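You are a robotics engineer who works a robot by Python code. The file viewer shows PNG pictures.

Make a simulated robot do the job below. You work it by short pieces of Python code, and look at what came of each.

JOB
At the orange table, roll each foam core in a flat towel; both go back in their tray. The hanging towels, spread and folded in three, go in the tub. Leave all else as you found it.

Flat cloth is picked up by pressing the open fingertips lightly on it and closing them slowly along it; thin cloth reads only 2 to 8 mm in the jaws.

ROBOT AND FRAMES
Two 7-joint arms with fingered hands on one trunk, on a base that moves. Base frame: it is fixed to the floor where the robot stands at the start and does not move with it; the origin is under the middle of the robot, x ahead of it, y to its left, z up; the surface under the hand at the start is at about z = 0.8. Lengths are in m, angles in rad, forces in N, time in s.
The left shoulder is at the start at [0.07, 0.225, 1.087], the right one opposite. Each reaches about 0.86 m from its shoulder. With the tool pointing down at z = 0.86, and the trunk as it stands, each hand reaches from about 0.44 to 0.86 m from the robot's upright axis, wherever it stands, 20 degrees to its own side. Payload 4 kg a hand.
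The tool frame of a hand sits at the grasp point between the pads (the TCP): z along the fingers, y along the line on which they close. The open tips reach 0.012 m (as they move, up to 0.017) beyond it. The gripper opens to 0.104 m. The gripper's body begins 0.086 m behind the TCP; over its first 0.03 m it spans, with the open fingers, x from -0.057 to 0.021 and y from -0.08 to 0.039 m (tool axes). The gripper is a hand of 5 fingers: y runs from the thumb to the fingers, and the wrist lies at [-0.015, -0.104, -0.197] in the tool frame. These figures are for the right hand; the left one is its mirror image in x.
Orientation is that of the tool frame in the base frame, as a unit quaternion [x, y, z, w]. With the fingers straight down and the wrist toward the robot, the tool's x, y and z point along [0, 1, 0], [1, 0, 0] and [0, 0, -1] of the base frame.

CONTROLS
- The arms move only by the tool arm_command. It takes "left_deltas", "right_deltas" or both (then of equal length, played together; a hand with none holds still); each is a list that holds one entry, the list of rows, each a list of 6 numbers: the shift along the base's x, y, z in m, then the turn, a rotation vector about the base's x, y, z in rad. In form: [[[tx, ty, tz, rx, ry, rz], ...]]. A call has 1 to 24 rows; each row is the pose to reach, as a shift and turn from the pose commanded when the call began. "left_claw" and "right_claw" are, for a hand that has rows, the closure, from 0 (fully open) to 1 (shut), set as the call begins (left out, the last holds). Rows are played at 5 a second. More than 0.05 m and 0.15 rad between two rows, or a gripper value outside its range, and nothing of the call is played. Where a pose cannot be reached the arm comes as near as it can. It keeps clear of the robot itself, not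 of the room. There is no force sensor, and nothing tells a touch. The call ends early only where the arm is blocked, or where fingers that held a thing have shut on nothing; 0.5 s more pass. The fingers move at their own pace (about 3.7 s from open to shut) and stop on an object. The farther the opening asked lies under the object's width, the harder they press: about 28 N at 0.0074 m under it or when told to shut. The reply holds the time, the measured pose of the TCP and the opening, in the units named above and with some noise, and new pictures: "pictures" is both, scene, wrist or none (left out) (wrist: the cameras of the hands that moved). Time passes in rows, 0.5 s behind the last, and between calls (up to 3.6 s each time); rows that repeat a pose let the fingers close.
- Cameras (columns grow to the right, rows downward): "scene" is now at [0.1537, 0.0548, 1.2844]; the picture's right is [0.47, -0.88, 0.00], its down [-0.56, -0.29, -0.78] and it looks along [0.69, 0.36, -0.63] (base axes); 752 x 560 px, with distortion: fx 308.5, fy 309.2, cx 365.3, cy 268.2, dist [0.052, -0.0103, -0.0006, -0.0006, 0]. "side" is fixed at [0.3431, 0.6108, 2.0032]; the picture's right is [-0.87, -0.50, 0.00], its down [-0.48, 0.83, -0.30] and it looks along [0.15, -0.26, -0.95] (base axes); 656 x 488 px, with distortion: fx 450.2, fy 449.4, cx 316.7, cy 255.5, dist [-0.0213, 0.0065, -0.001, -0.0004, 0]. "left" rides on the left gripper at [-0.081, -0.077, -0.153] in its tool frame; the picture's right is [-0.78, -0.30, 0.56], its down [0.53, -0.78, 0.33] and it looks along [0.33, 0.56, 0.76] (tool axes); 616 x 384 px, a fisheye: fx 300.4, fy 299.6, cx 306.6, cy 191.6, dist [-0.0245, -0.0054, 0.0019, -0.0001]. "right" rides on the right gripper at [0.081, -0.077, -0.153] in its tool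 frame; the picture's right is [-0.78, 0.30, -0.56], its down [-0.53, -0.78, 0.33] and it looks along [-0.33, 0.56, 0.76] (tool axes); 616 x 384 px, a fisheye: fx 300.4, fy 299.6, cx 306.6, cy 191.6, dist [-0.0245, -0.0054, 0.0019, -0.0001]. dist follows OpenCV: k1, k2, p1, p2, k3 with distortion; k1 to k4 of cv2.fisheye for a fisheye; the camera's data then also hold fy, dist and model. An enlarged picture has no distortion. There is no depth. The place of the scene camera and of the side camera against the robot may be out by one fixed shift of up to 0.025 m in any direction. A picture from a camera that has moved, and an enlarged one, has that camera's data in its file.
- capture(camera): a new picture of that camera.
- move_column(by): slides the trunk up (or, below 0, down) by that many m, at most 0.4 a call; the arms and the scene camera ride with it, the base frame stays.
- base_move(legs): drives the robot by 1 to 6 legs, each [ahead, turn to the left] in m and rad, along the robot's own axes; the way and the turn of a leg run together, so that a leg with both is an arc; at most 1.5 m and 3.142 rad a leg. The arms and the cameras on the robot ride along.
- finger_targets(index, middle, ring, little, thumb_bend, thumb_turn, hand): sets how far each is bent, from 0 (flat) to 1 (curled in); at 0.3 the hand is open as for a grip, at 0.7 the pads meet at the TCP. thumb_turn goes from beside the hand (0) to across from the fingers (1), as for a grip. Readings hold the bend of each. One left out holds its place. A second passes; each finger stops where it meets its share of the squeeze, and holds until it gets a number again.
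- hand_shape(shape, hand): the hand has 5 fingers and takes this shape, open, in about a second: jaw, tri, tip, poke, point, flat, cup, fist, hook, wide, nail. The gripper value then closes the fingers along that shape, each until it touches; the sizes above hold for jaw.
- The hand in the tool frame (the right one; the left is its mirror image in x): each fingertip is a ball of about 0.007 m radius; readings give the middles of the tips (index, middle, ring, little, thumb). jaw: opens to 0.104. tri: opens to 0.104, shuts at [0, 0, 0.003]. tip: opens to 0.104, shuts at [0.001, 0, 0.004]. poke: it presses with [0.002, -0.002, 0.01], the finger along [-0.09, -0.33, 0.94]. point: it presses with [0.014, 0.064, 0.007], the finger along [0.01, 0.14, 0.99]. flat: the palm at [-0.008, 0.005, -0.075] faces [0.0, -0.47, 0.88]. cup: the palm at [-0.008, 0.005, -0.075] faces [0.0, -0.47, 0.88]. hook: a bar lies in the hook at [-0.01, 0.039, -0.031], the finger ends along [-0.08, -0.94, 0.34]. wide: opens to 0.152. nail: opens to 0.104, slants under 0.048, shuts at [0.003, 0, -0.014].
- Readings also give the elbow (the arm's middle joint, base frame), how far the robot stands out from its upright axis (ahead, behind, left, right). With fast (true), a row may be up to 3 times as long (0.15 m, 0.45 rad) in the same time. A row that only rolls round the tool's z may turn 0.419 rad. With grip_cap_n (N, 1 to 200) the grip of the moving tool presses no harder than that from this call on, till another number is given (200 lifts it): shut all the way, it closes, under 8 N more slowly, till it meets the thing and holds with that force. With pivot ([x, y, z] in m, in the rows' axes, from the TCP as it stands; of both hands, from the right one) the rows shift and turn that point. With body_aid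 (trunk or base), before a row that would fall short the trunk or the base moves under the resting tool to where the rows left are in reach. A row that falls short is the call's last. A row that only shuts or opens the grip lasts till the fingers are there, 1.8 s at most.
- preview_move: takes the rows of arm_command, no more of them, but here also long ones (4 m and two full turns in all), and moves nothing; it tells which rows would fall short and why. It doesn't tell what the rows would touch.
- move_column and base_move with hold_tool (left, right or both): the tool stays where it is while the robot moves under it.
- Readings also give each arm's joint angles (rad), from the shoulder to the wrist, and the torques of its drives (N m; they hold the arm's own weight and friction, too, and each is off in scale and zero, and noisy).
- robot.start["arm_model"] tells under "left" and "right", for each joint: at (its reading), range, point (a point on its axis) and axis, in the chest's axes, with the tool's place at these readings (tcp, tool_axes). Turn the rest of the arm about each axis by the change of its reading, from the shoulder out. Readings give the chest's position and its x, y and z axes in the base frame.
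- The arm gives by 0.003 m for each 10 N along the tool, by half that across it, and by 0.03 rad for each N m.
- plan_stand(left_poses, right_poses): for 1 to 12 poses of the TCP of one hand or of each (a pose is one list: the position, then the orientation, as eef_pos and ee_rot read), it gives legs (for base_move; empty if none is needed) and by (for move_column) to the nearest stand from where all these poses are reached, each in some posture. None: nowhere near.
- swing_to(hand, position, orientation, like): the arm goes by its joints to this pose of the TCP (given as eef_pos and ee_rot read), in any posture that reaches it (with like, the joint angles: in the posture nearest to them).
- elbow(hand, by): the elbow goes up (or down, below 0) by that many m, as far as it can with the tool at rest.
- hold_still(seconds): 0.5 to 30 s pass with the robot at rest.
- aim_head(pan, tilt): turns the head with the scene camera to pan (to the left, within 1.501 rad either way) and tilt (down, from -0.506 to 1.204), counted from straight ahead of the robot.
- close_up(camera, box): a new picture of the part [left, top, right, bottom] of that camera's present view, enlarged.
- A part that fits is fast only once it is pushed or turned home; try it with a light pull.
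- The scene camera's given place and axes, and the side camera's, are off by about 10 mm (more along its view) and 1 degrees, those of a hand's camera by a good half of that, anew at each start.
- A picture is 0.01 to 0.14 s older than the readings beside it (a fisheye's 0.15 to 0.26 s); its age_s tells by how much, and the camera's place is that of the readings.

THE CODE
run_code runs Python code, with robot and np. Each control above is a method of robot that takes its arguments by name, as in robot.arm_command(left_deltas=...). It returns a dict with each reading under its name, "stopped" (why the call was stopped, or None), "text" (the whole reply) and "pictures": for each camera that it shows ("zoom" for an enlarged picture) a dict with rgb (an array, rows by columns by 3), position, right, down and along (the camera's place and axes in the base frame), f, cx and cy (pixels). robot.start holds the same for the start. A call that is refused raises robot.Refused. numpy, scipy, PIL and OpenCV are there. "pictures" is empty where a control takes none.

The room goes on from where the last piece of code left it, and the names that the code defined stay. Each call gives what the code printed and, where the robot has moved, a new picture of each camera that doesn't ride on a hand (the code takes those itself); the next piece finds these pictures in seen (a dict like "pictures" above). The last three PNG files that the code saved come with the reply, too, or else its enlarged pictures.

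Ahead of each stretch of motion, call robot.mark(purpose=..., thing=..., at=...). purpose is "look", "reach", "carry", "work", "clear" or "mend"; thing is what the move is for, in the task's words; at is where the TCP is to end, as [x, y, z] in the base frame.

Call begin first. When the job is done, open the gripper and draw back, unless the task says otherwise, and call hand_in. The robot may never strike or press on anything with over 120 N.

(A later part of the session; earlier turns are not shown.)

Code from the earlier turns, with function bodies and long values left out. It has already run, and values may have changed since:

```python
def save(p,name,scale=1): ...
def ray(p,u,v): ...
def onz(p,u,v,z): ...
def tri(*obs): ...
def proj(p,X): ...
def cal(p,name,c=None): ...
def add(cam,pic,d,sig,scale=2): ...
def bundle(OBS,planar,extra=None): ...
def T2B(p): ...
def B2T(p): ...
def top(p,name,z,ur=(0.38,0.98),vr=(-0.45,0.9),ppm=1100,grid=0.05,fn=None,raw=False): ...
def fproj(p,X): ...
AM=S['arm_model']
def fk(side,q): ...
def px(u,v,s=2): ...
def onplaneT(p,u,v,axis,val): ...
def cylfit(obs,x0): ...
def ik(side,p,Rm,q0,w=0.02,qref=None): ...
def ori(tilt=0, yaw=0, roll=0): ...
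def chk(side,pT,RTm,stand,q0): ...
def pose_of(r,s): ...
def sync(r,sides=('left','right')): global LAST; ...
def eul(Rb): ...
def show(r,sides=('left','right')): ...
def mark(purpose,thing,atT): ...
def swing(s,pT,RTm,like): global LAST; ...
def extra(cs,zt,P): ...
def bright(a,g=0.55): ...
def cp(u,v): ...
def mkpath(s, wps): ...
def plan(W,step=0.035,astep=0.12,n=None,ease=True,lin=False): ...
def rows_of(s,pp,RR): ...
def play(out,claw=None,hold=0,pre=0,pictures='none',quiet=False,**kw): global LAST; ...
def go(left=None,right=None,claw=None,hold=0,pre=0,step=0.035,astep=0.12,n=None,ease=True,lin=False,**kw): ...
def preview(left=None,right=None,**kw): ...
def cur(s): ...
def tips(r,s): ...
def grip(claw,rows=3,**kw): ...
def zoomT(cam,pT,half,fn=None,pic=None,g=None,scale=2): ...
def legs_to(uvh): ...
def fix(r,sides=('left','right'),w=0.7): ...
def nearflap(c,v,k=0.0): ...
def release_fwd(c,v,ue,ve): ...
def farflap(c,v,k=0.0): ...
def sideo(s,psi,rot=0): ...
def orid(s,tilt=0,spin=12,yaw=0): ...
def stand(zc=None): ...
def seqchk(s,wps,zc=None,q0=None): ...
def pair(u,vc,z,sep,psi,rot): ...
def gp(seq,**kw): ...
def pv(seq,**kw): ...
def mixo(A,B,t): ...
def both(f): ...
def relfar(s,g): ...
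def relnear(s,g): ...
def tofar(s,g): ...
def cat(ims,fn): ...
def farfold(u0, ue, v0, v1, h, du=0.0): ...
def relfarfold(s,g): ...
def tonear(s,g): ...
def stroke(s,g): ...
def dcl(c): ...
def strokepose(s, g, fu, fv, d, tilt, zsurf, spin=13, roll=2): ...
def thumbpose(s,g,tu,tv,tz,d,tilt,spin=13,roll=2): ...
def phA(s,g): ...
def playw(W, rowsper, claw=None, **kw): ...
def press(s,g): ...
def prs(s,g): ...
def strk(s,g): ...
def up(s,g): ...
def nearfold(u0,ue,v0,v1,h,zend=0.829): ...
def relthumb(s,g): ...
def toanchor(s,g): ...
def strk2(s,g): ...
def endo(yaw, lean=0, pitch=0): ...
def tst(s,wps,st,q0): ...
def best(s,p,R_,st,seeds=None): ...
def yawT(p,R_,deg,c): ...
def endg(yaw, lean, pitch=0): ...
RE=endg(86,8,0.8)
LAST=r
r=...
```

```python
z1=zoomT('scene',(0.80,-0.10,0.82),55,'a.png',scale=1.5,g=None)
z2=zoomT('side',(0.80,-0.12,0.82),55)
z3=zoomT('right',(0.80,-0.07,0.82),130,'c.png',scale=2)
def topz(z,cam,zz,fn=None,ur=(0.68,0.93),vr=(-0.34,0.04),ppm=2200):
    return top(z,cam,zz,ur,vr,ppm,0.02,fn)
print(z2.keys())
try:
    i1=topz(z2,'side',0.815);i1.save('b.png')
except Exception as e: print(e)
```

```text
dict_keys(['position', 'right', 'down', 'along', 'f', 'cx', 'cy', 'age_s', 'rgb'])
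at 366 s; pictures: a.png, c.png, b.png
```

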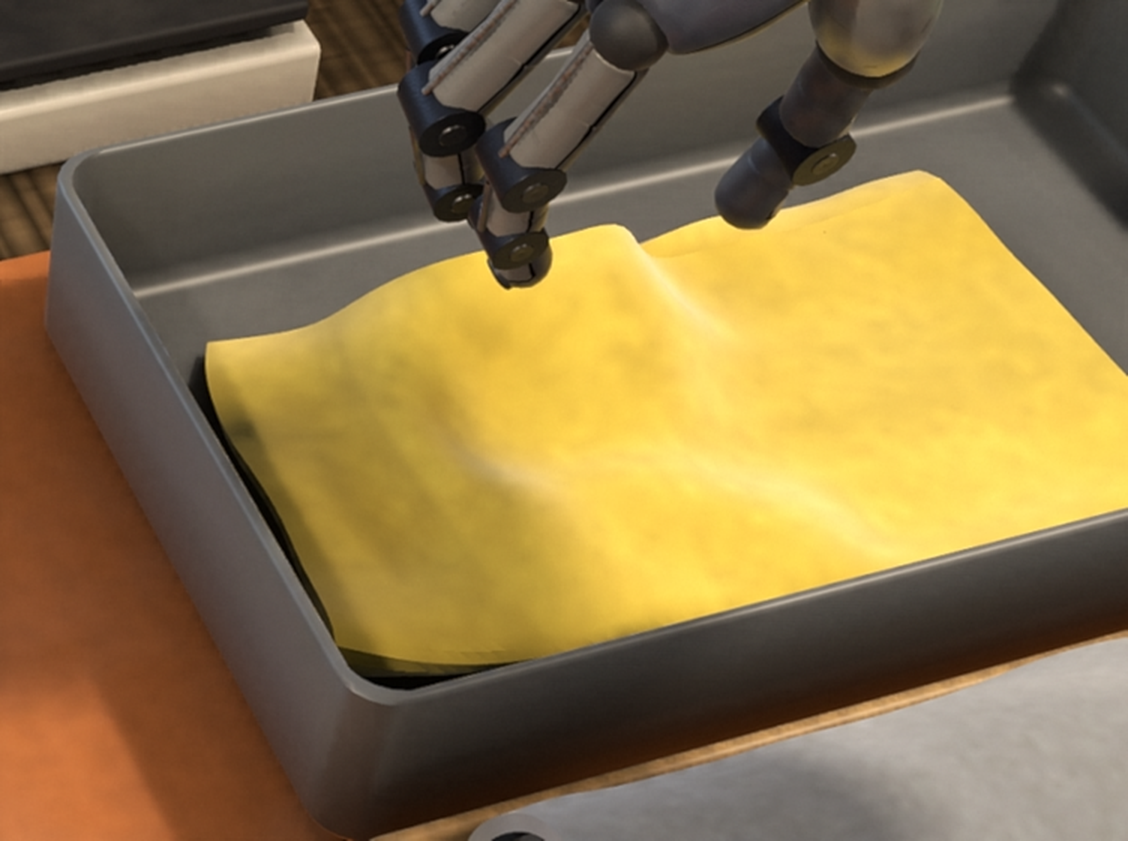

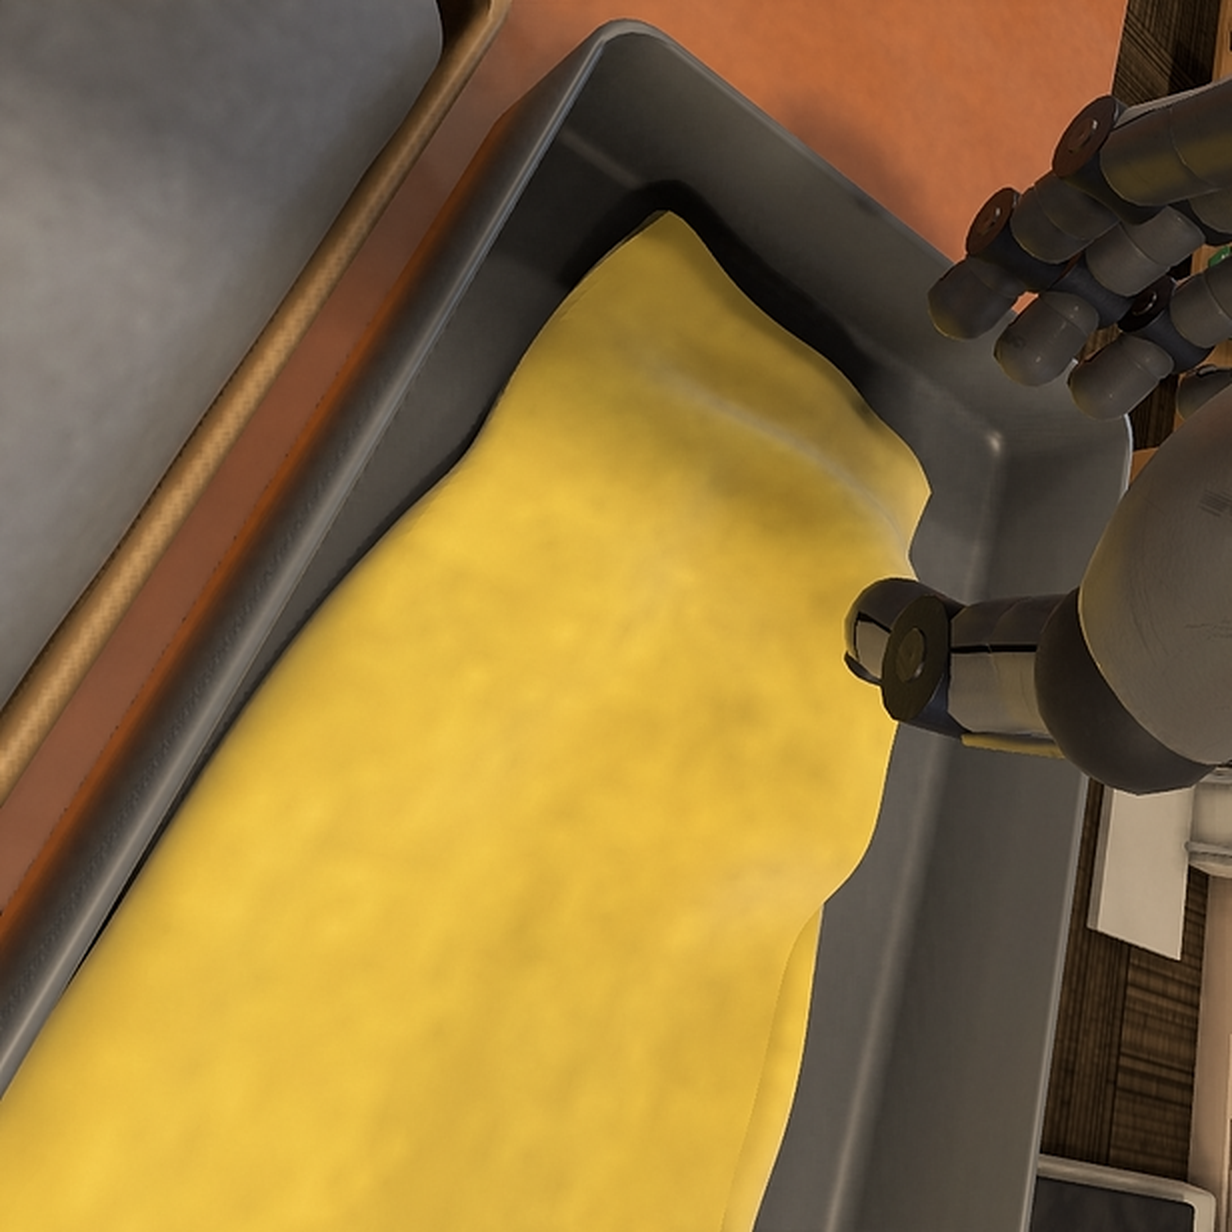

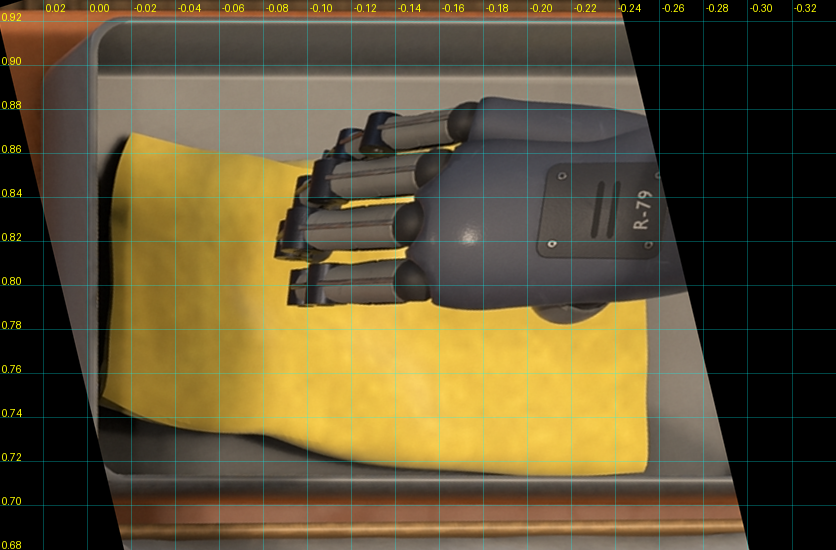

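```python
a=cal(z1,'scene');c=cal(z3,'right')
for nm,(p,q) in dict(bulge=((620,226),(862,855)),foot=((640,243),(822,905)),farleft=((207,342),(930,490)),nearleft=((338,648),(668,212)),dip=((320,322),(910,555))).items():
    X,e=tri((a,p[0]/1.5,p[1]/1.5),(c,q[0]/2,q[1]/2));print(nm,B2T(X).round(4),round(e,4))
pl=robot.capture(camera='left')['pictures']['left'];save(pl,'a.png',2)
```

```text
bulge [ 0.8434 -0.1297  0.851 ] 0.0013
foot [ 0.847  -0.141   0.8377] 0.001
farleft [ 0.8687 -0.0233  0.8137] 0.001
nearleft [ 0.7461 -0.0034  0.8291] 0.0013
dip [ 0.8571 -0.0506  0.825 ] 0.0015
at 366 s; pictures: a.png
```

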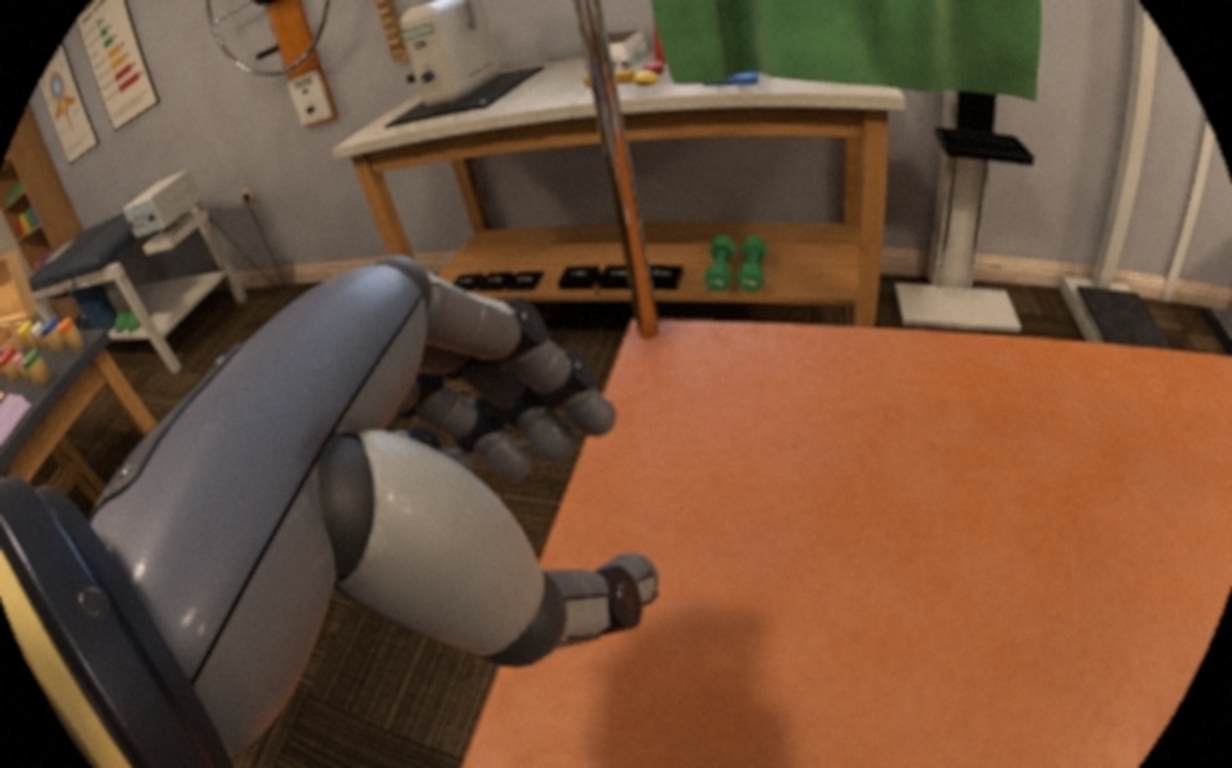

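```python
import time
print({s:np.round(AM[s]['range'],2).tolist() for s in ('left','right')})
print([l for l in LAST['text'].split('\n') if 'stands out' in l or 'reach' in l or 'extent' in l])
print(LAST.keys())
vt=-0.148
def SET(name,vc=0.29):
    if name=='tub': return [(s,(u,vt+g*0.10,z),orid(s,t,12)) for s,g in (('left',1),('right',-1)) for u,z,t in ((0.765,0.825,0),(0.865,0.925,15))]
    if name=='blue': return [('left',(0.90,0.15,1.035),sideo('left',50)),('right',(0.90,-0.05,1.04),sideo('right',50)),('left',(0.61,0.15,1.36),sideo('left',50,28)),('right',(0.61,-0.05,1.36),sideo('right',50,28))]
    if name=='green': return [('left',(0.86,0.73,1.04),sideo('left',45)),('right',(0.902,0.555,1.036),sideo('right',52)),('left',(0.61,0.72,1.36),sideo('left',50,28)),('right',(0.61,0.52,1.36),sideo('right',50,28))]
    if name=='work': return [(s,(u,vc+g*0.0975,z),sideo(s,50,r_)) for s,g in (('left',1),('right',-1)) for u,z,r_ in ((0.88,1.208,35),(0.48,0.85,55))]+[(s,(u,vc+g*0.105,0.815),orid(s,0,10)) for s,g in (('left',1),('right',-1)) for u in (0.874,0.50)]
t0=time.time()
for v in (0.10,0.16,0.22):
    for name,hs_ in (('tub',(-30,-20,-10)),('blue',(-20,-10,0)),('work',(0,10)),('green',(20,30,40))):
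        for h in hs_:
            print(v,name,h,[round(best(s,p,R_,(0.147,v,h,1.25))[0],2) for s,p,R_ in SET(name)])
    if time.time()-t0>100: break
print(time.time()-t0)
```

```text
{'left': [[-1.15, 2.97], [-0.4, 2.57], [-2.57, 2.57], [0.03, 2.51], [-2.86, 2.86], [-2.01, 2.01], [-3.0, 3.0]], 'right': [[-1.15, 2.97], [-0.4, 2.57], [-2.57, 2.57], [0.03, 2.51], [-2.86, 2.86], [-2.01, 2.01], [-3.0, 3.0]]}
['stands out: [0.64, 0.27, 0.58, 0.71]']
dict_keys(['stopped', 'text', 'time_s', 'left_eef_pos', 'left_ee_rot', 'left_opening', 'left_shape', 'left_bend', 'left_fingertips', 'left_joint angles', 'left_joint torques', 'left_elbow', 'right_eef_pos', 'right_ee_rot', 'right_opening', 'right_shape', 'right_bend', 'right_fingertips', 'right_joint angles', 'right_joint torques', 'right_elbow', "right joints allow a turn about the tool's z of", 'trunk travel left (down, up)', 'robot x, y, heading', 'stands out', 'chest position', 'chest axes', 'head pan, tilt', 'pictures'])
0.1 tub -30 [np.float64(0.74), np.float64(0.78), np.float64(0.23), np.float64(-0.56)]
0.1 tub -20 [np.float64(0.7), np.float64(0.7), np.float64(0.68), np.float64(0.41)]
0.1 tub -10 [np.float64(0.45), np.float64(0.42), np.float64(0.94), np.float64(0.77)]
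0.1 blue -20 [np.float64(0.52), np.float64(0.35), np.float64(-0.06), np.float64(0.02)]
0.1 blue -10 [np.float64(0.43), np.float64(0.49), np.float64(0.02), np.float64(0.02)]
0.1 blue 0 [np.float64(0.31), np.float64(0.62), np.float64(0.02), np.float64(0.02)]
0.1 work 0 [np.float64(0.79), np.float64(0.25), np.float64(0.29), np.float64(0.43), np.float64(0.51), np.float64(0.28), np.float64(-0.66), np.float64(0.45)]
0.1 work 10 [np.float64(0.83), np.float64(0.31), np.float64(0.49), np.float64(0.35), np.float64(-0.24), np.float64(0.36), np.float64(0.33), np.float64(0.4)]
0.1 green 20 [np.float64(-1.86), np.float64(-2.28), np.float64(0.46), np.float64(-0.29)]
0.1 green 30 [np.float64(-2.64), np.float64(-1.34), np.float64(0.5), np.float64(0.01)]
0.1 green 40 [np.float64(-3.54), np.float64(-0.66), np.float64(0.13), np.float64(-0.4)]
0.16 tub -30 [np.float64(0.74), np.float64(0.78), np.float64(-0.27), np.float64(-0.96)]
0.16 tub -20 [np.float64(0.52), np.float64(0.52), np.float64(0.51), np.float64(0.1)]
0.16 tub -10 [np.float64(0.24), np.float64(0.19), np.float64(0.81), np.float64(0.62)]
0.16 blue -20 [np.float64(0.36), np.float64(0.5), np.float64(-0.46), np.float64(0.22)]
0.16 blue -10 [np.float64(0.25), np.float64(0.68), np.float64(-0.15), np.float64(0.18)]
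0.16 blue 0 [np.float64(0.13), np.float64(0.81), np.float64(0.02), np.float64(0.18)]
0.16 work 0 [np.float64(0.74), np.float64(0.17), np.float64(0.42), np.float64(0.3), np.float64(0.58), np.float64(0.23), np.float64(-0.06), np.float64(0.48)]
0.16 work 10 [np.float64(0.74), np.float64(0.23), np.float64(0.5), np.float64(0.22), np.float64(-0.06), np.float64(0.32), np.float64(0.58), np.float64(0.38)]
0.16 green 20 [np.float64(-1.06), np.float64(-1.25), np.float64(0.51), np.float64(0.01)]
0.16 green 30 [np.float64(-1.86), np.float64(-0.56), np.float64(0.53), np.float64(-0.6)]
0.16 green 40 [np.float64(-2.76), np.float64(-0.11), np.float64(0.57), np.float64(-0.66)]
0.22 tub -30 [np.float64(0.59), np.float64(0.61), np.float64(-0.79), np.float64(-1.46)]
0.22 tub -20 [np.float64(0.3), np.float64(0.28), np.float64(0.17), np.float64(-0.53)]
0.22 tub -10 [np.float64(-0.24), np.float64(-0.53), np.float64(0.61), np.float64(0.36)]
0.22 blue -20 [np.float64(0.18), np.float64(0.52), np.float64(-0.73), np.float64(0.39)]
0.22 blue -10 [np.float64(0.06), np.float64(0.84), np.float64(-0.36), np.float64(0.34)]
0.22 blue 0 [np.float64(0.01), np.float64(1.03), np.float64(0.02), np.float64(0.25)]
0.22 work 0 [np.float64(0.68), np.float64(0.13), np.float64(0.55), np.float64(0.2), np.float64(0.59), np.float64(0.22), np.float64(0.37), np.float64(0.36)]
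0.22 work 10 [np.float64(0.63), np.float64(0.2), np.float64(0.51), np.float64(0.13), np.float64(-0.05), np.float64(0.31), np.float64(0.74), np.float64(0.26)]
0.22 green 20 [np.float64(-0.33), np.float64(-0.49), np.float64(0.56), np.float64(-0.44)]
0.22 green 30 [np.float64(-1.15), np.float64(-0.06), np.float64(0.56), np.float64(-0.92)]
0.22 green 40 [np.float64(-2.05), np.float64(0.02), np.float64(0.59), np.float64(-0.86)]
22.61729907989502
at 366 s; pictures: none, as the robot has not moved
```

```python
Rm1=mixo(RE,orid('right',25,10),0.55)
Rm2=mixo(orid('right',25,10),sideo('right',38),0.45)
Wr=[((0.735,0.03,0.975),Rm1),((0.69,0.19,1.005),orid('right',28,10)),((0.70,0.36,1.03),Rm2),((0.76,0.49,1.036),sideo('right',38))]
Lc=cur('left')
Wl=[(Lc[0]+(np.array([0.70,0.755,1.04])-Lc[0])*k,mixo(Lc[1],sideo('left',35),k)) for k in (0.25,0.5,0.75,1.0)]
preview(left=Wl,right=Wr)
seqchk('right',Wr);seqchk('left',Wl)
print(LAST['left_joint angles'],LAST['left_opening'])
```

```text
every row is in reach
left fingertips at the last pose, as now bent (base frame): [[0.475, 0.944, 1.046], [0.475, 0.944, 1.029], [0.471, 0.945, 1.012], [0.461, 0.952, 0.997], [0.457, 0.892, 1.04]]
right fingertips at the last pose, as now bent (base frame): [[0.621, 0.667, 1.042], [0.621, 0.667, 1.025], [0.618, 0.664, 1.009], [0.614, 0.653, 0.994], [0.571, 0.702, 1.036]]
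   right [0.735 0.03  0.975] [-0.15  0.76  0.49  1.94  1.18 -1.16 -0.61] 0.0 elbow [ 0.33 -0.11  1.02]
   right [0.69  0.19  1.005] [-0.06  0.27  0.    2.44 -0.06 -1.28  0.25] 0.0 elbow [0.31 0.03 0.93]
   right [0.7  0.36 1.03] [-0.02 -0.13 -0.29  2.24 -0.53 -0.97  0.97] 0.0 elbow [0.28 0.17 0.92]
   right [0.76  0.49  1.036] [ 0.29 -0.14 -0.63  1.57 -1.28 -0.98  2.76] 0.0 elbow [0.37 0.2  0.94]
   left [0.647 0.748 0.981] [ 0.37  1.02 -0.56  1.83  0.64 -0.45  1.31] 0.0 elbow [0.14 0.83 1.09]
   left [0.665 0.751 1.001] [ 0.31  0.94 -0.47  1.77  0.66 -0.31  1.43] 0.0 elbow [0.14 0.82 1.06]
   left [0.682 0.753 1.02 ] [ 0.27  0.82 -0.37  1.71  0.67 -0.21  1.53] 0.0 elbow [0.15 0.8  1.03]
   left [0.7   0.755 1.04 ] [ 0.25  0.66 -0.28  1.65  0.68 -0.14  1.59] 0.0 elbow [0.17 0.76 1.  ]
[0.422, 1.047, -0.632, 1.888, 0.595, -0.628, 1.168] 0.0397
at 366 s; pictures: scene, side
```

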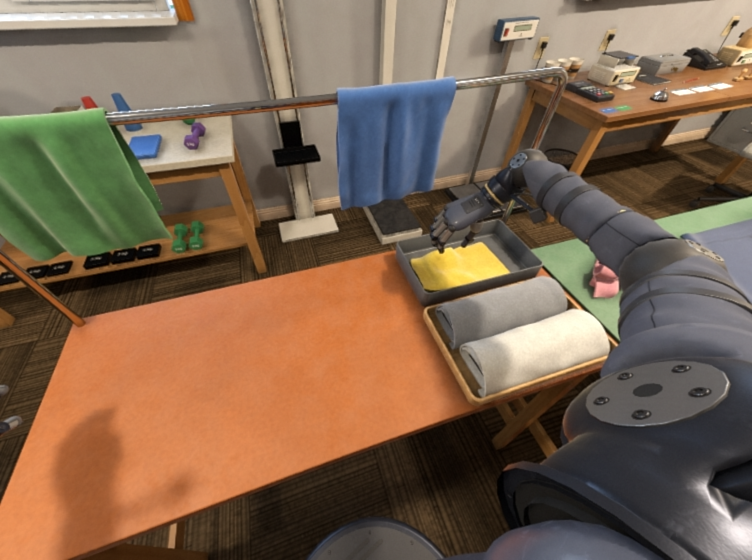

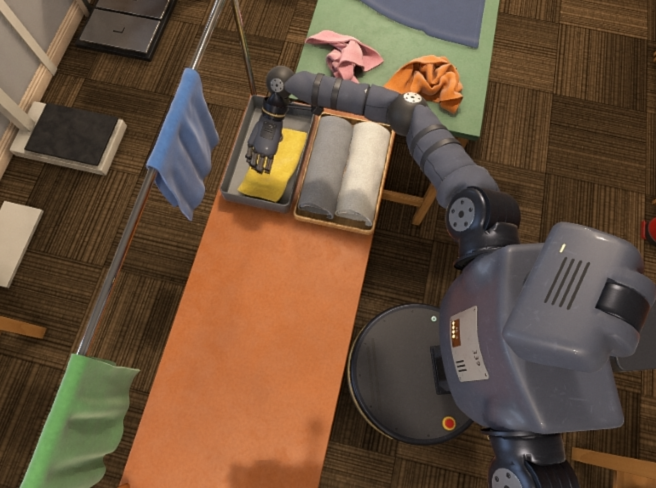

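```python
mark('look','green towel',cur('right')[0])
r=robot.aim_head(pan=0.0,tilt=0.80)
mark('reach','green towel',(0.902,0.555,1.036))
Wr=[((0.755,0.03,0.975),Rm1),((0.73,0.19,1.005),orid('right',28,10)),((0.73,0.36,1.03),Rm2),((0.77,0.495,1.036),sideo('right',38))]
r=go(left=Wl,right=Wr,claw={'left':0.62,'right':0.62},step=0.045,astep=0.14,pictures='wrist')
PR=r['pictures']
zr=zoomT('right',(0.896,0.53,1.04),110,'a.png',scale=1.3)
zs=zoomT('scene',(0.896,0.64,1.06),110,'b.png',scale=1.3)
zl=zoomT('left',(0.90,0.72,1.04),130,'c.png',scale=1.3)
```

```text
note: ["left joints allow a turn about the tool's z of: [5.934, -2.793]", "right joints allow a turn about the tool's z of: [0.698, -5.061]"]
note: ["left joints allow a turn about the tool's z of: [2.094, -3.142]", "right joints allow a turn about the tool's z of: [0.349, -6.283]"]
rows 25
t 374.3 stopped None chest [0.055, 0.3403, 1.2498]
  left T [0.7001 0.7549 1.0398] tilt/yaw/roll [ 17.3  38.  -89.6] err [ 0.0001 -0.0001 -0.0002] open 0.0397 
    q [0.244, 0.634, -0.253, 1.653, 0.721, -0.159, 1.518] tq [10.85, 6.71, 5.14, 6.15, -0.1, 1.13, -0.07] elbowT [0.17 0.75 0.99]
  right T [0.7697 0.4953 1.0365] tilt/yaw/roll [152.8 101.1  89.9] err [-0.0003  0.0003  0.0005] open 0.0387 
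    q [0.408, -0.038, -0.768, 1.536, -1.162, -1.108, 2.827] tq [10.8, -3.96, 1.0, 6.45, -0.92, 0.26, -0.17] elbowT [0.41 0.19 0.95]
at 374 s; pictures: scene, side, a.png, b.png, c.png
```

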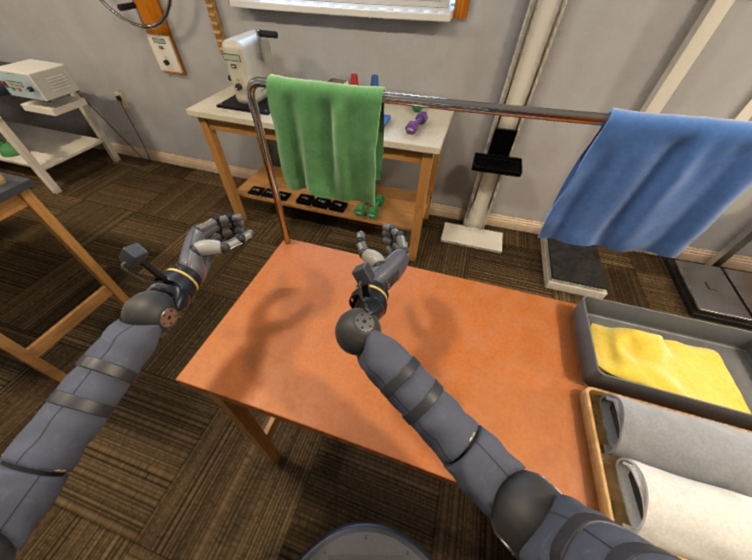

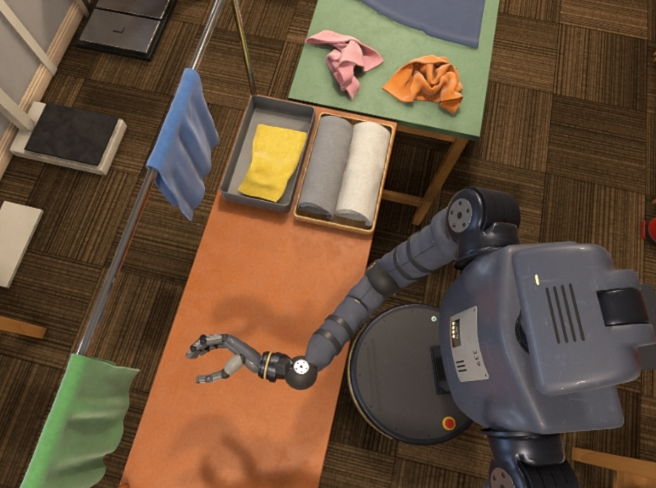

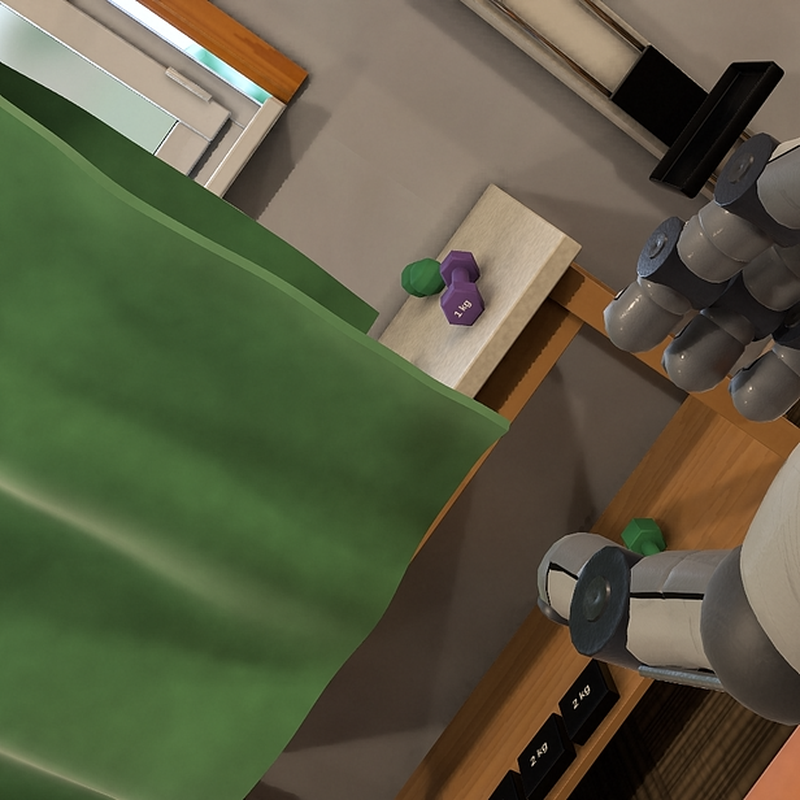

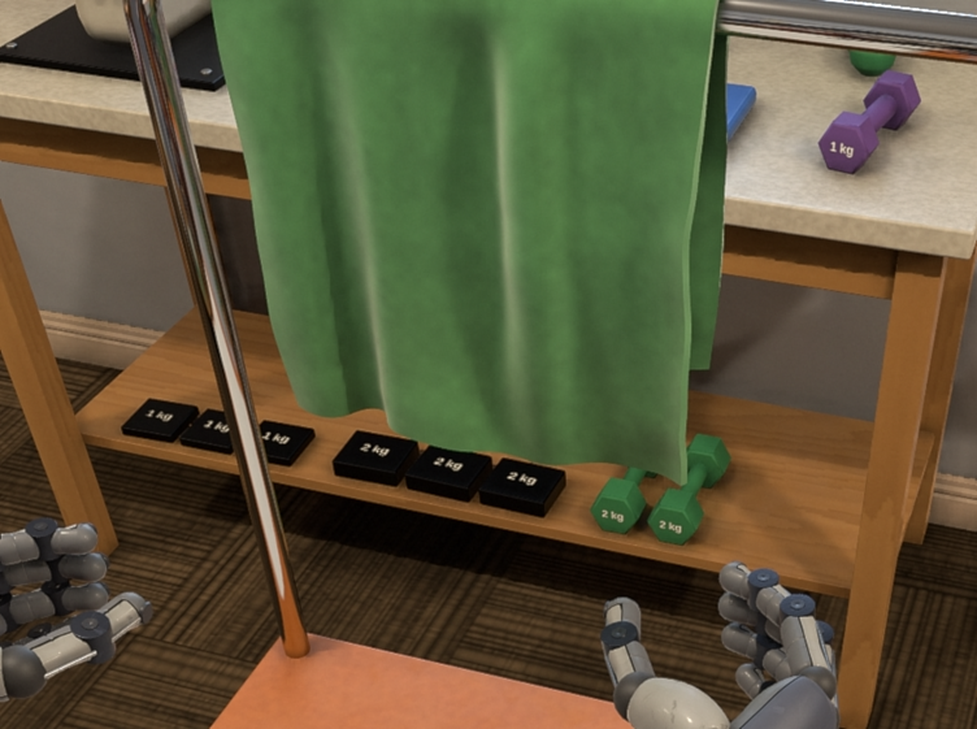

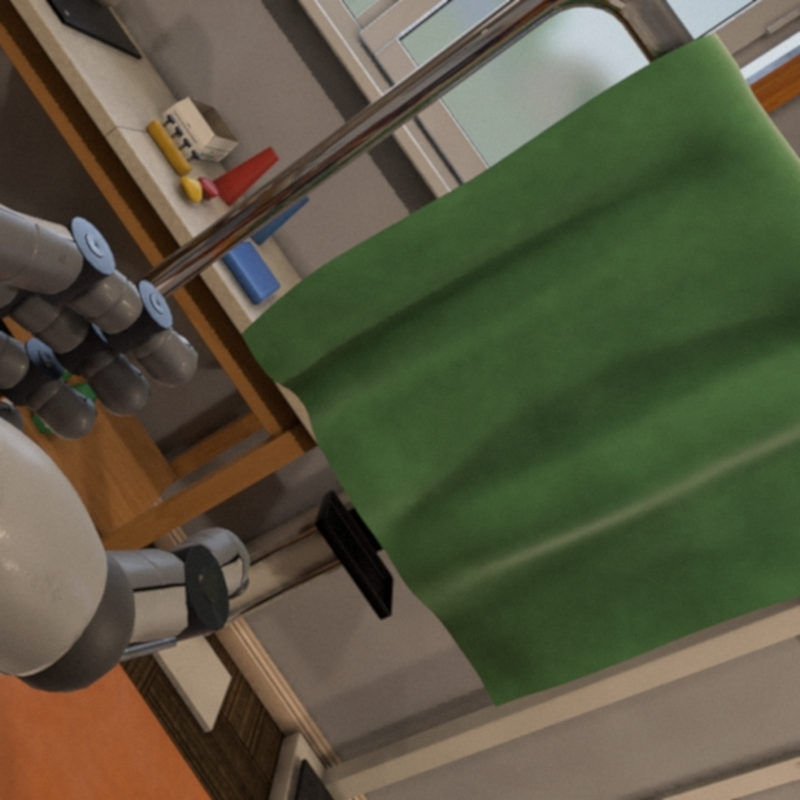

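```python
R_,S_,L_=cal(zr,'right'),cal(zs,'scene'),cal(zl,'left');k=1.3
def T3(*o):
    X,e=tri(*[(c,x/k,y/k) for c,x,y in o]);return B2T(X).round(4),round(e,4)
print('right corner',T3((R_,507,432),(S_,684,483),(L_,497,706)))
print('back corner',T3((R_,379,315),(S_,710,369)))
print('left corner',T3((S_,298,409),(L_,244,336)))
for x,y in ((440,385),(380,348),(300,298)):
    print('edge',onplaneT(R_,x/k,y/k,1,0.528).round(3))
for x,y in ((686,440),(688,400),(688,350)):
    print('edge s',onplaneT(S_,x/k,y/k,0,0.897).round(3))
print(tips(LAST,'right').round(3))
z2=zoomT('side',(0.80,-0.14,0.82),60)
topz(z2,'side',0.815).save('a.png')
preview(right=[((0.862,0.524,1.036),sideo('right',40)),((0.893,0.531,1.036),sideo('right',46)),((0.902,0.553,1.036),sideo('right',52))])
```

```text
right corner (array([0.8952, 0.5335, 1.0104]), np.float64(0.002))
back corner (array([0.9242, 0.5289, 1.0625]), np.float64(0.0015))
left corner (array([0.8981, 0.7623, 1.0101]), np.float64(0.0016))
edge [0.87  0.528 1.046]
edge [0.87  0.528 1.067]
edge [0.872 0.528 1.093]
edge s [0.897 0.532 1.036]
edge s [0.897 0.531 1.06 ]
edge s [0.897 0.532 1.088]
[[0.789 0.478 1.042]
 [0.789 0.476 1.026]
 [0.788 0.474 1.01 ]
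 [0.779 0.465 0.995]
 [0.755 0.519 1.036]]
every row is in reach
right fingertips at the last pose, as now bent (base frame): [[0.738, 0.776, 1.042], [0.739, 0.775, 1.025], [0.739, 0.771, 1.009], [0.736, 0.759, 0.994], [0.688, 0.795, 1.036]]
at 374 s; pictures: scene, side, a.png
```

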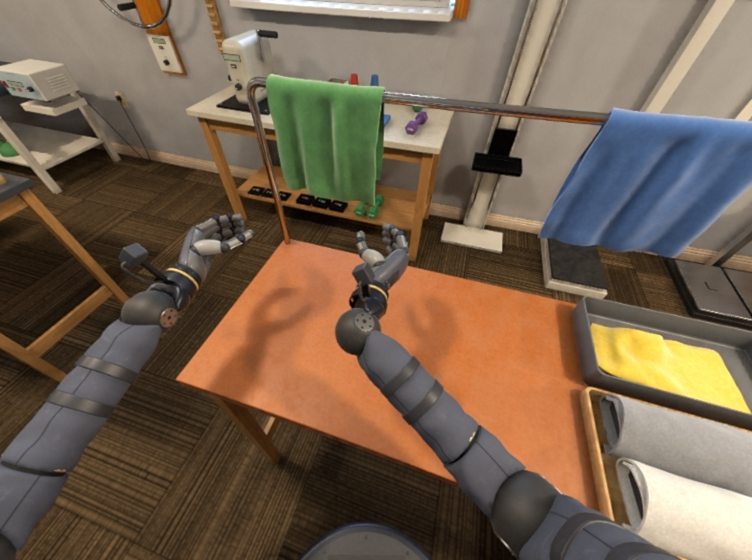

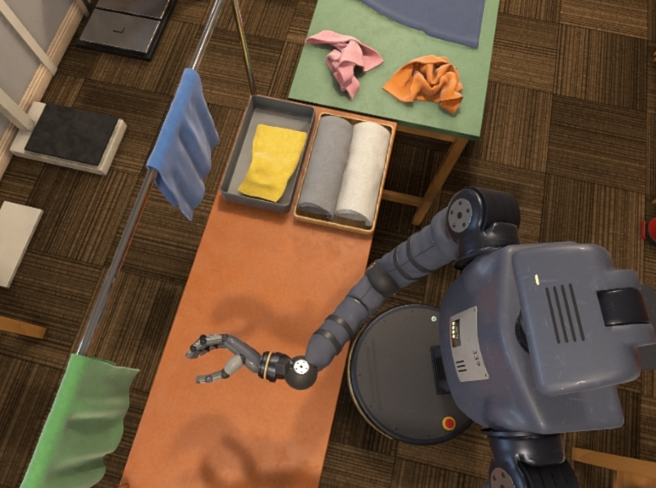

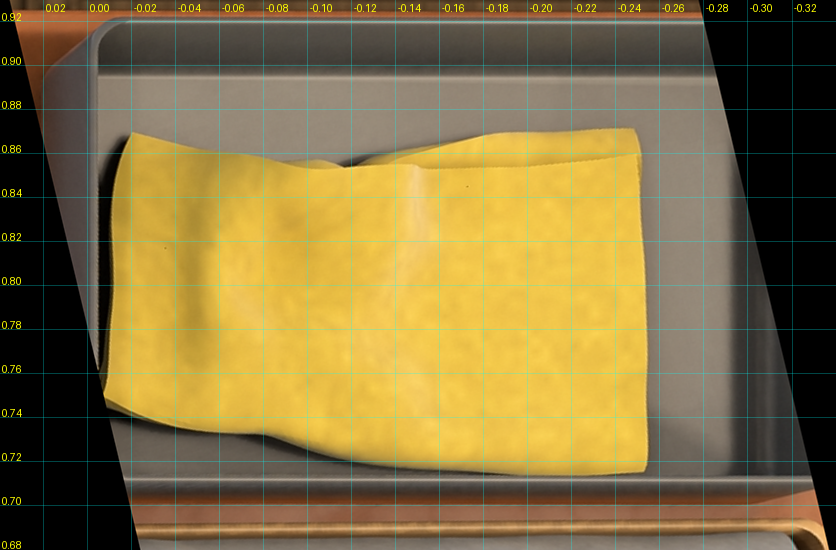

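```python
r=go(right=[((0.860,0.527,1.036),sideo('right',40)),((0.892,0.535,1.036),sideo('right',46)),((0.900,0.558,1.036),sideo('right',52))],step=0.025)
if not r['stopped']:
    r=grip({'right':1},rows=1,grip_cap_n=20,pictures='wrist')
    print(tips(r,'right').round(3))
zr=zoomT('right',(0.90,0.555,1.04),110,'a.png',scale=1.3)
zs=zoomT('scene',(0.896,0.60,1.04),60,'b.png',scale=1.3)
```

```text
note: ["right joints allow a turn about the tool's z of: [2.793, 0.0]"]
rows 9
t 376.4 stopped None chest [0.0551, 0.3405, 1.2502]
  right T [0.9002 0.5582 1.036 ] tilt/yaw/roll [-20.1 -58.   89.7] err [0.0002 0.0002 0.    ] open 0.0387 
    q [0.728, -0.147, -0.545, 0.944, -1.192, -0.567, 2.997] tq [16.04, -4.2, 0.28, 7.27, -0.6, -0.09, -0.16] elbowT [0.48 0.24 1.02]
note: ["right joints allow a turn about the tool's z of: [2.793, 0.0]"]
rows 1
t 378.8 stopped None chest [0.0552, 0.3404, 1.2502]
  right T [0.9001 0.5579 1.0361] tilt/yaw/roll [-20.1 -58.   89.7] err [ 0.0001 -0.0001  0.0001] open 0.0 
    q [0.728, -0.145, -0.545, 0.946, -1.19, -0.569, 2.995] tq [16.11, -4.15, 0.07, 7.02, -0.64, -0.02, -0.11] elbowT [0.48 0.24 1.02]
[[0.908 0.558 1.04 ]
 [0.907 0.56  1.022]
 [0.9   0.559 1.009]
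 [0.894 0.548 0.993]
 [0.896 0.567 1.034]]
at 380 s; pictures: scene, side, a.png, b.png
```

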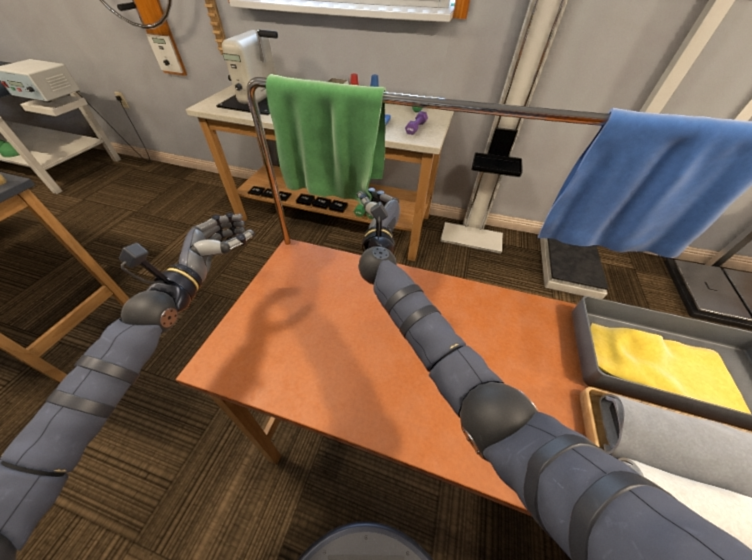

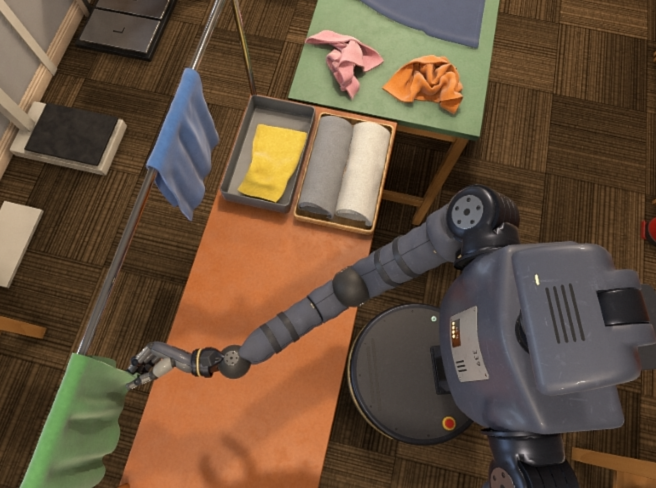

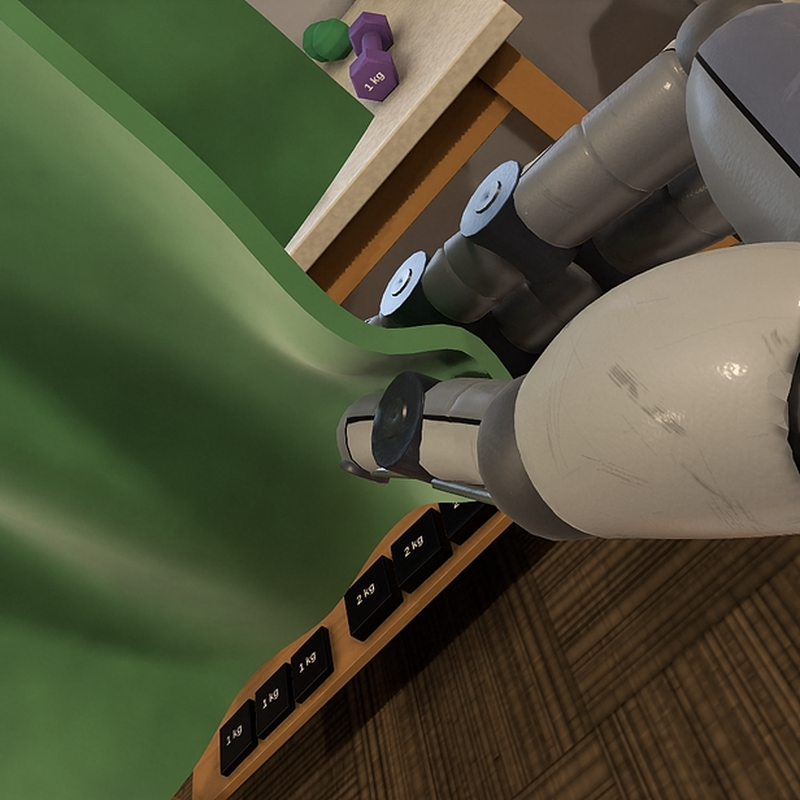

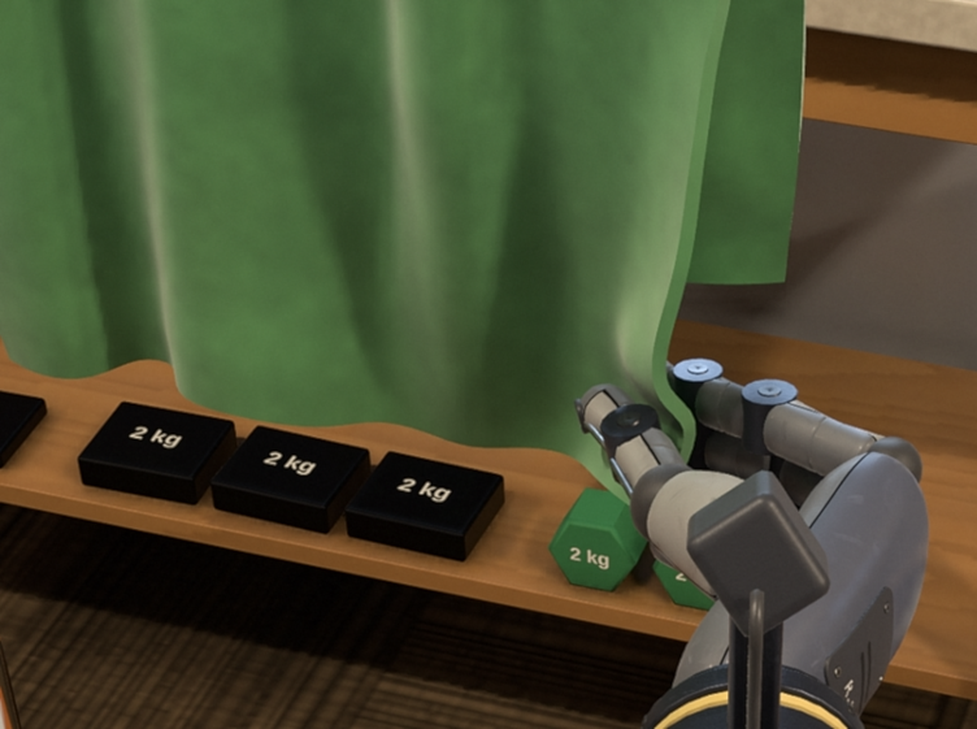

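```python
mark('work','green towel',(0.785,0.53,1.075))
r=go(right=[((0.84,0.543,1.047),sideo('right',51,6)),((0.785,0.53,1.078),sideo('right',50,12))],step=0.03,hold=1)
zr=zoomT('right',(0.85,0.70,1.04),150,'a.png',scale=1.3)
zs=zoomT('scene',(0.85,0.66,1.06),90,'b.png',scale=1.3)
zl=zoomT('left',(0.86,0.72,1.04),130,'c.png',scale=1.3)
```

```text
note: ["right joints allow a turn about the tool's z of: [0.524, -4.538]"]
rows 8
t 381.4 stopped None chest [0.0551, 0.3404, 1.2507]
  right T [0.7848 0.5299 1.0773] tilt/yaw/roll [-49.7 -89.6  78.1] err [-0.0002 -0.0001 -0.0007] open 0.0 
    q [0.548, -0.03, -0.71, 1.637, -0.651, -1.105, 2.496] tq [12.76, -4.07, 1.23, 6.02, -0.86, 0.64, -0.04] elbowT [0.45 0.19 0.98]
at 382 s; pictures: scene, side, a.png, b.png, c.png
```

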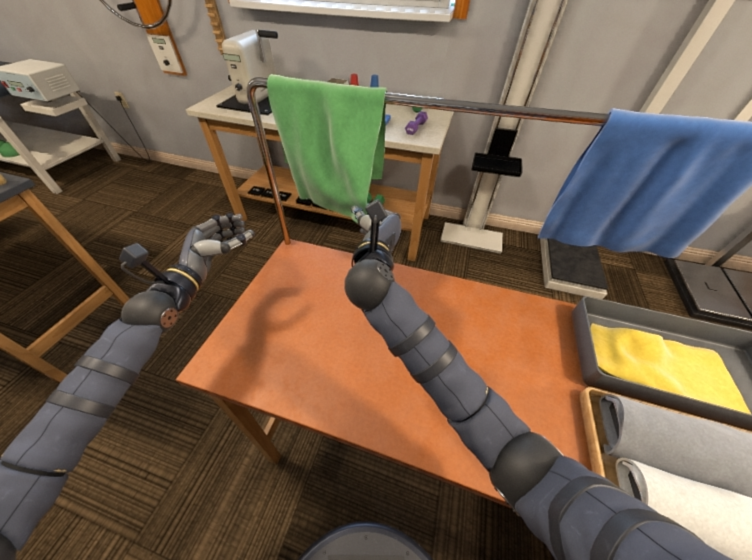

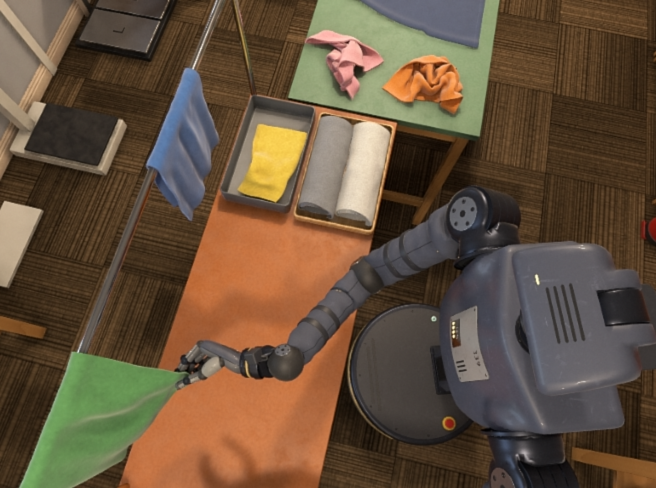

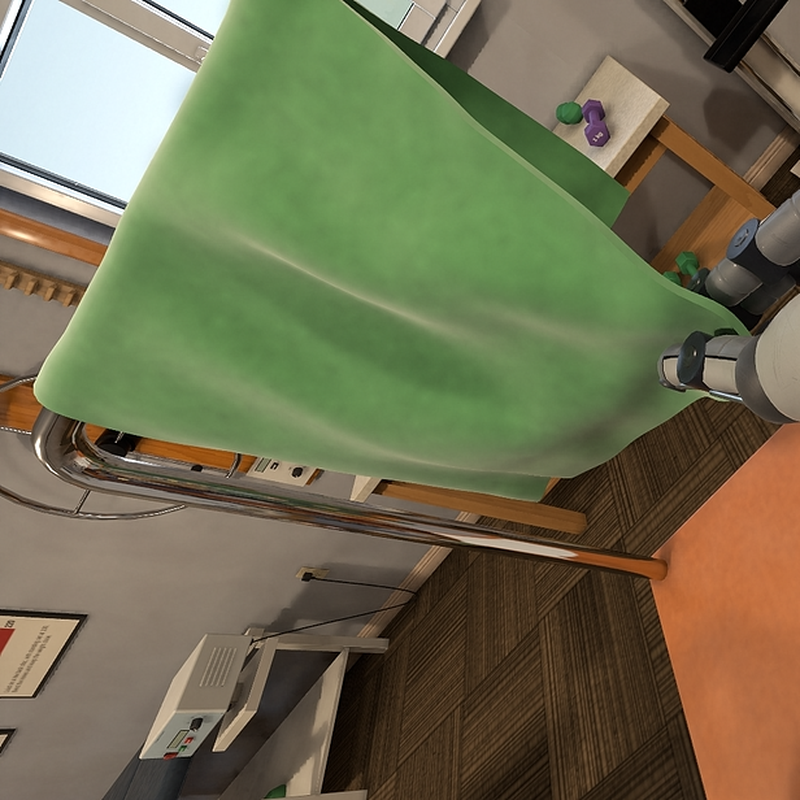

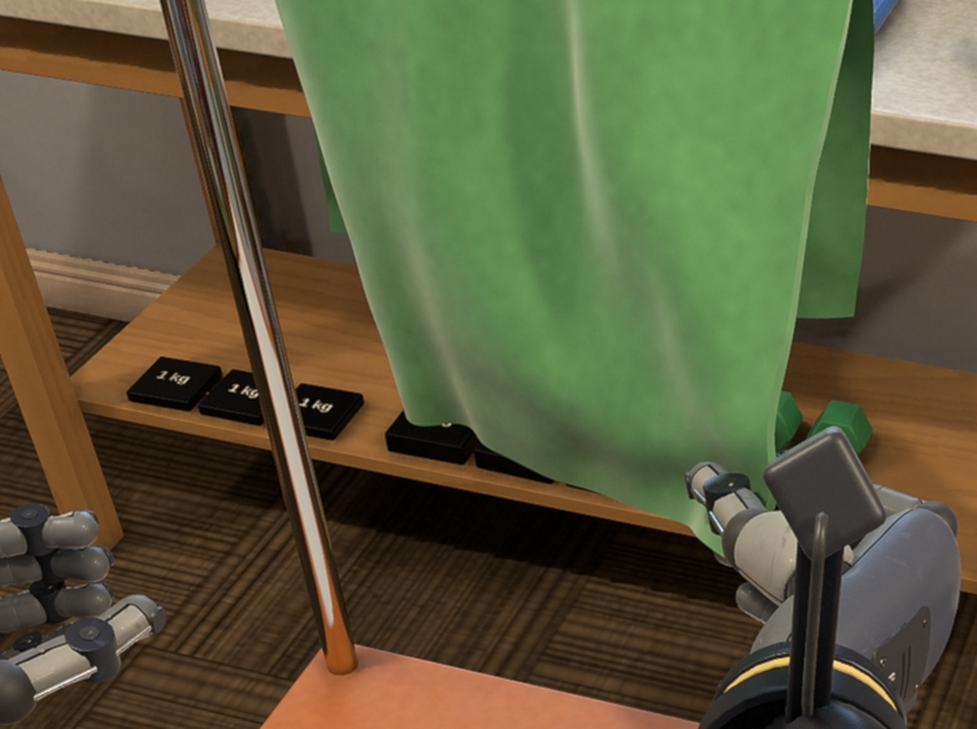

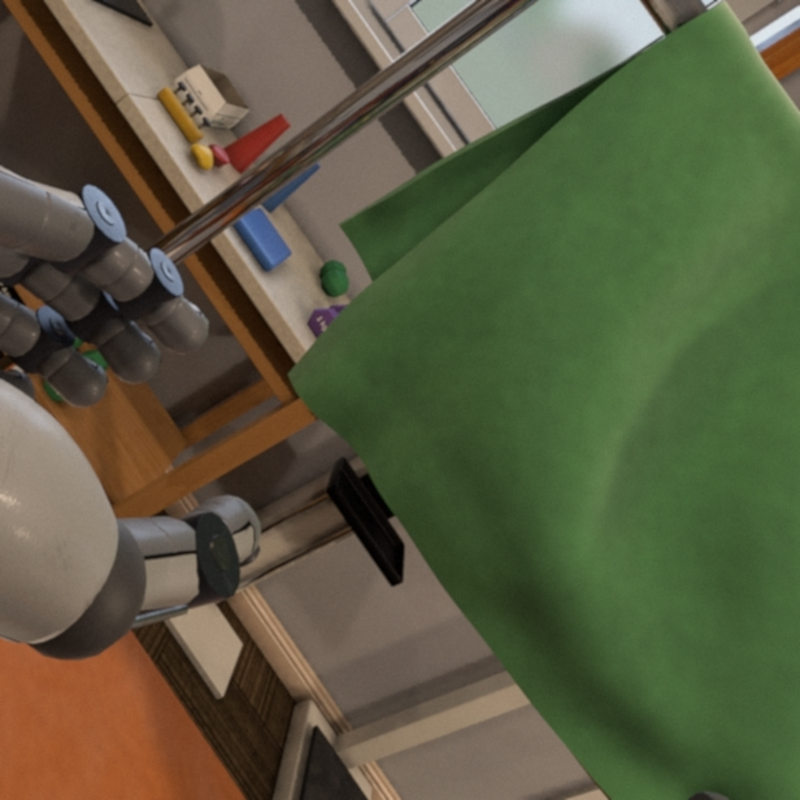

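```python
R_,S_,L_=cal(zr,'right'),cal(zs,'scene'),cal(zl,'left');k=1.3
print('left corner',T3((S_,408,420),(L_,290,376)), T3((S_,408,420),(L_,290,376),(R_,572,477)))
print('bottom kink',T3((S_,472,430),(L_,350,440)))
print('back left',T3((S_,332,232),(L_,341,226)))
def curve3(c1,pts1,c2,pts2):
    # nearest crossing of rays for two pictured polylines
    P2=np.array(pts2,float);t=np.linspace(0,len(P2)-1,200);Q=np.stack([np.interp(t,range(len(P2)),P2[:,i]) for i in (0,1)],1)
    for p in pts1:
        res=[tri((c1,p[0]/k,p[1]/k),(c2,q[0]/k,q[1]/k)) for q in Q];i=np.argmin([e for _,e in res]);print('  ',B2T(res[i][0]).round(3),round(res[i][1],4))
curve3(L_,[(318,338),(345,308),(375,280),(450,218)],S_,[(408,420),(390,372),(365,310),(340,225),(315,120),(278,0)])
```

```text
left corner (array([0.8799, 0.7218, 1.0065]), np.float64(0.0044)) (array([0.8905, 0.7188, 0.995 ]), np.float64(0.0152))
bottom kink (array([0.8678, 0.6828, 1.017 ]), np.float64(0.0042))
back left (array([0.9223, 0.7697, 1.0659]), np.float64(0.0016))
   [0.886 0.732 1.032] 0.0001
   [0.887 0.737 1.051] 0.0001
   [0.889 0.741 1.071] 0.0002
   [0.892 0.746 1.115] 0.0
at 382 s; pictures: none, as the robot has not moved
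```

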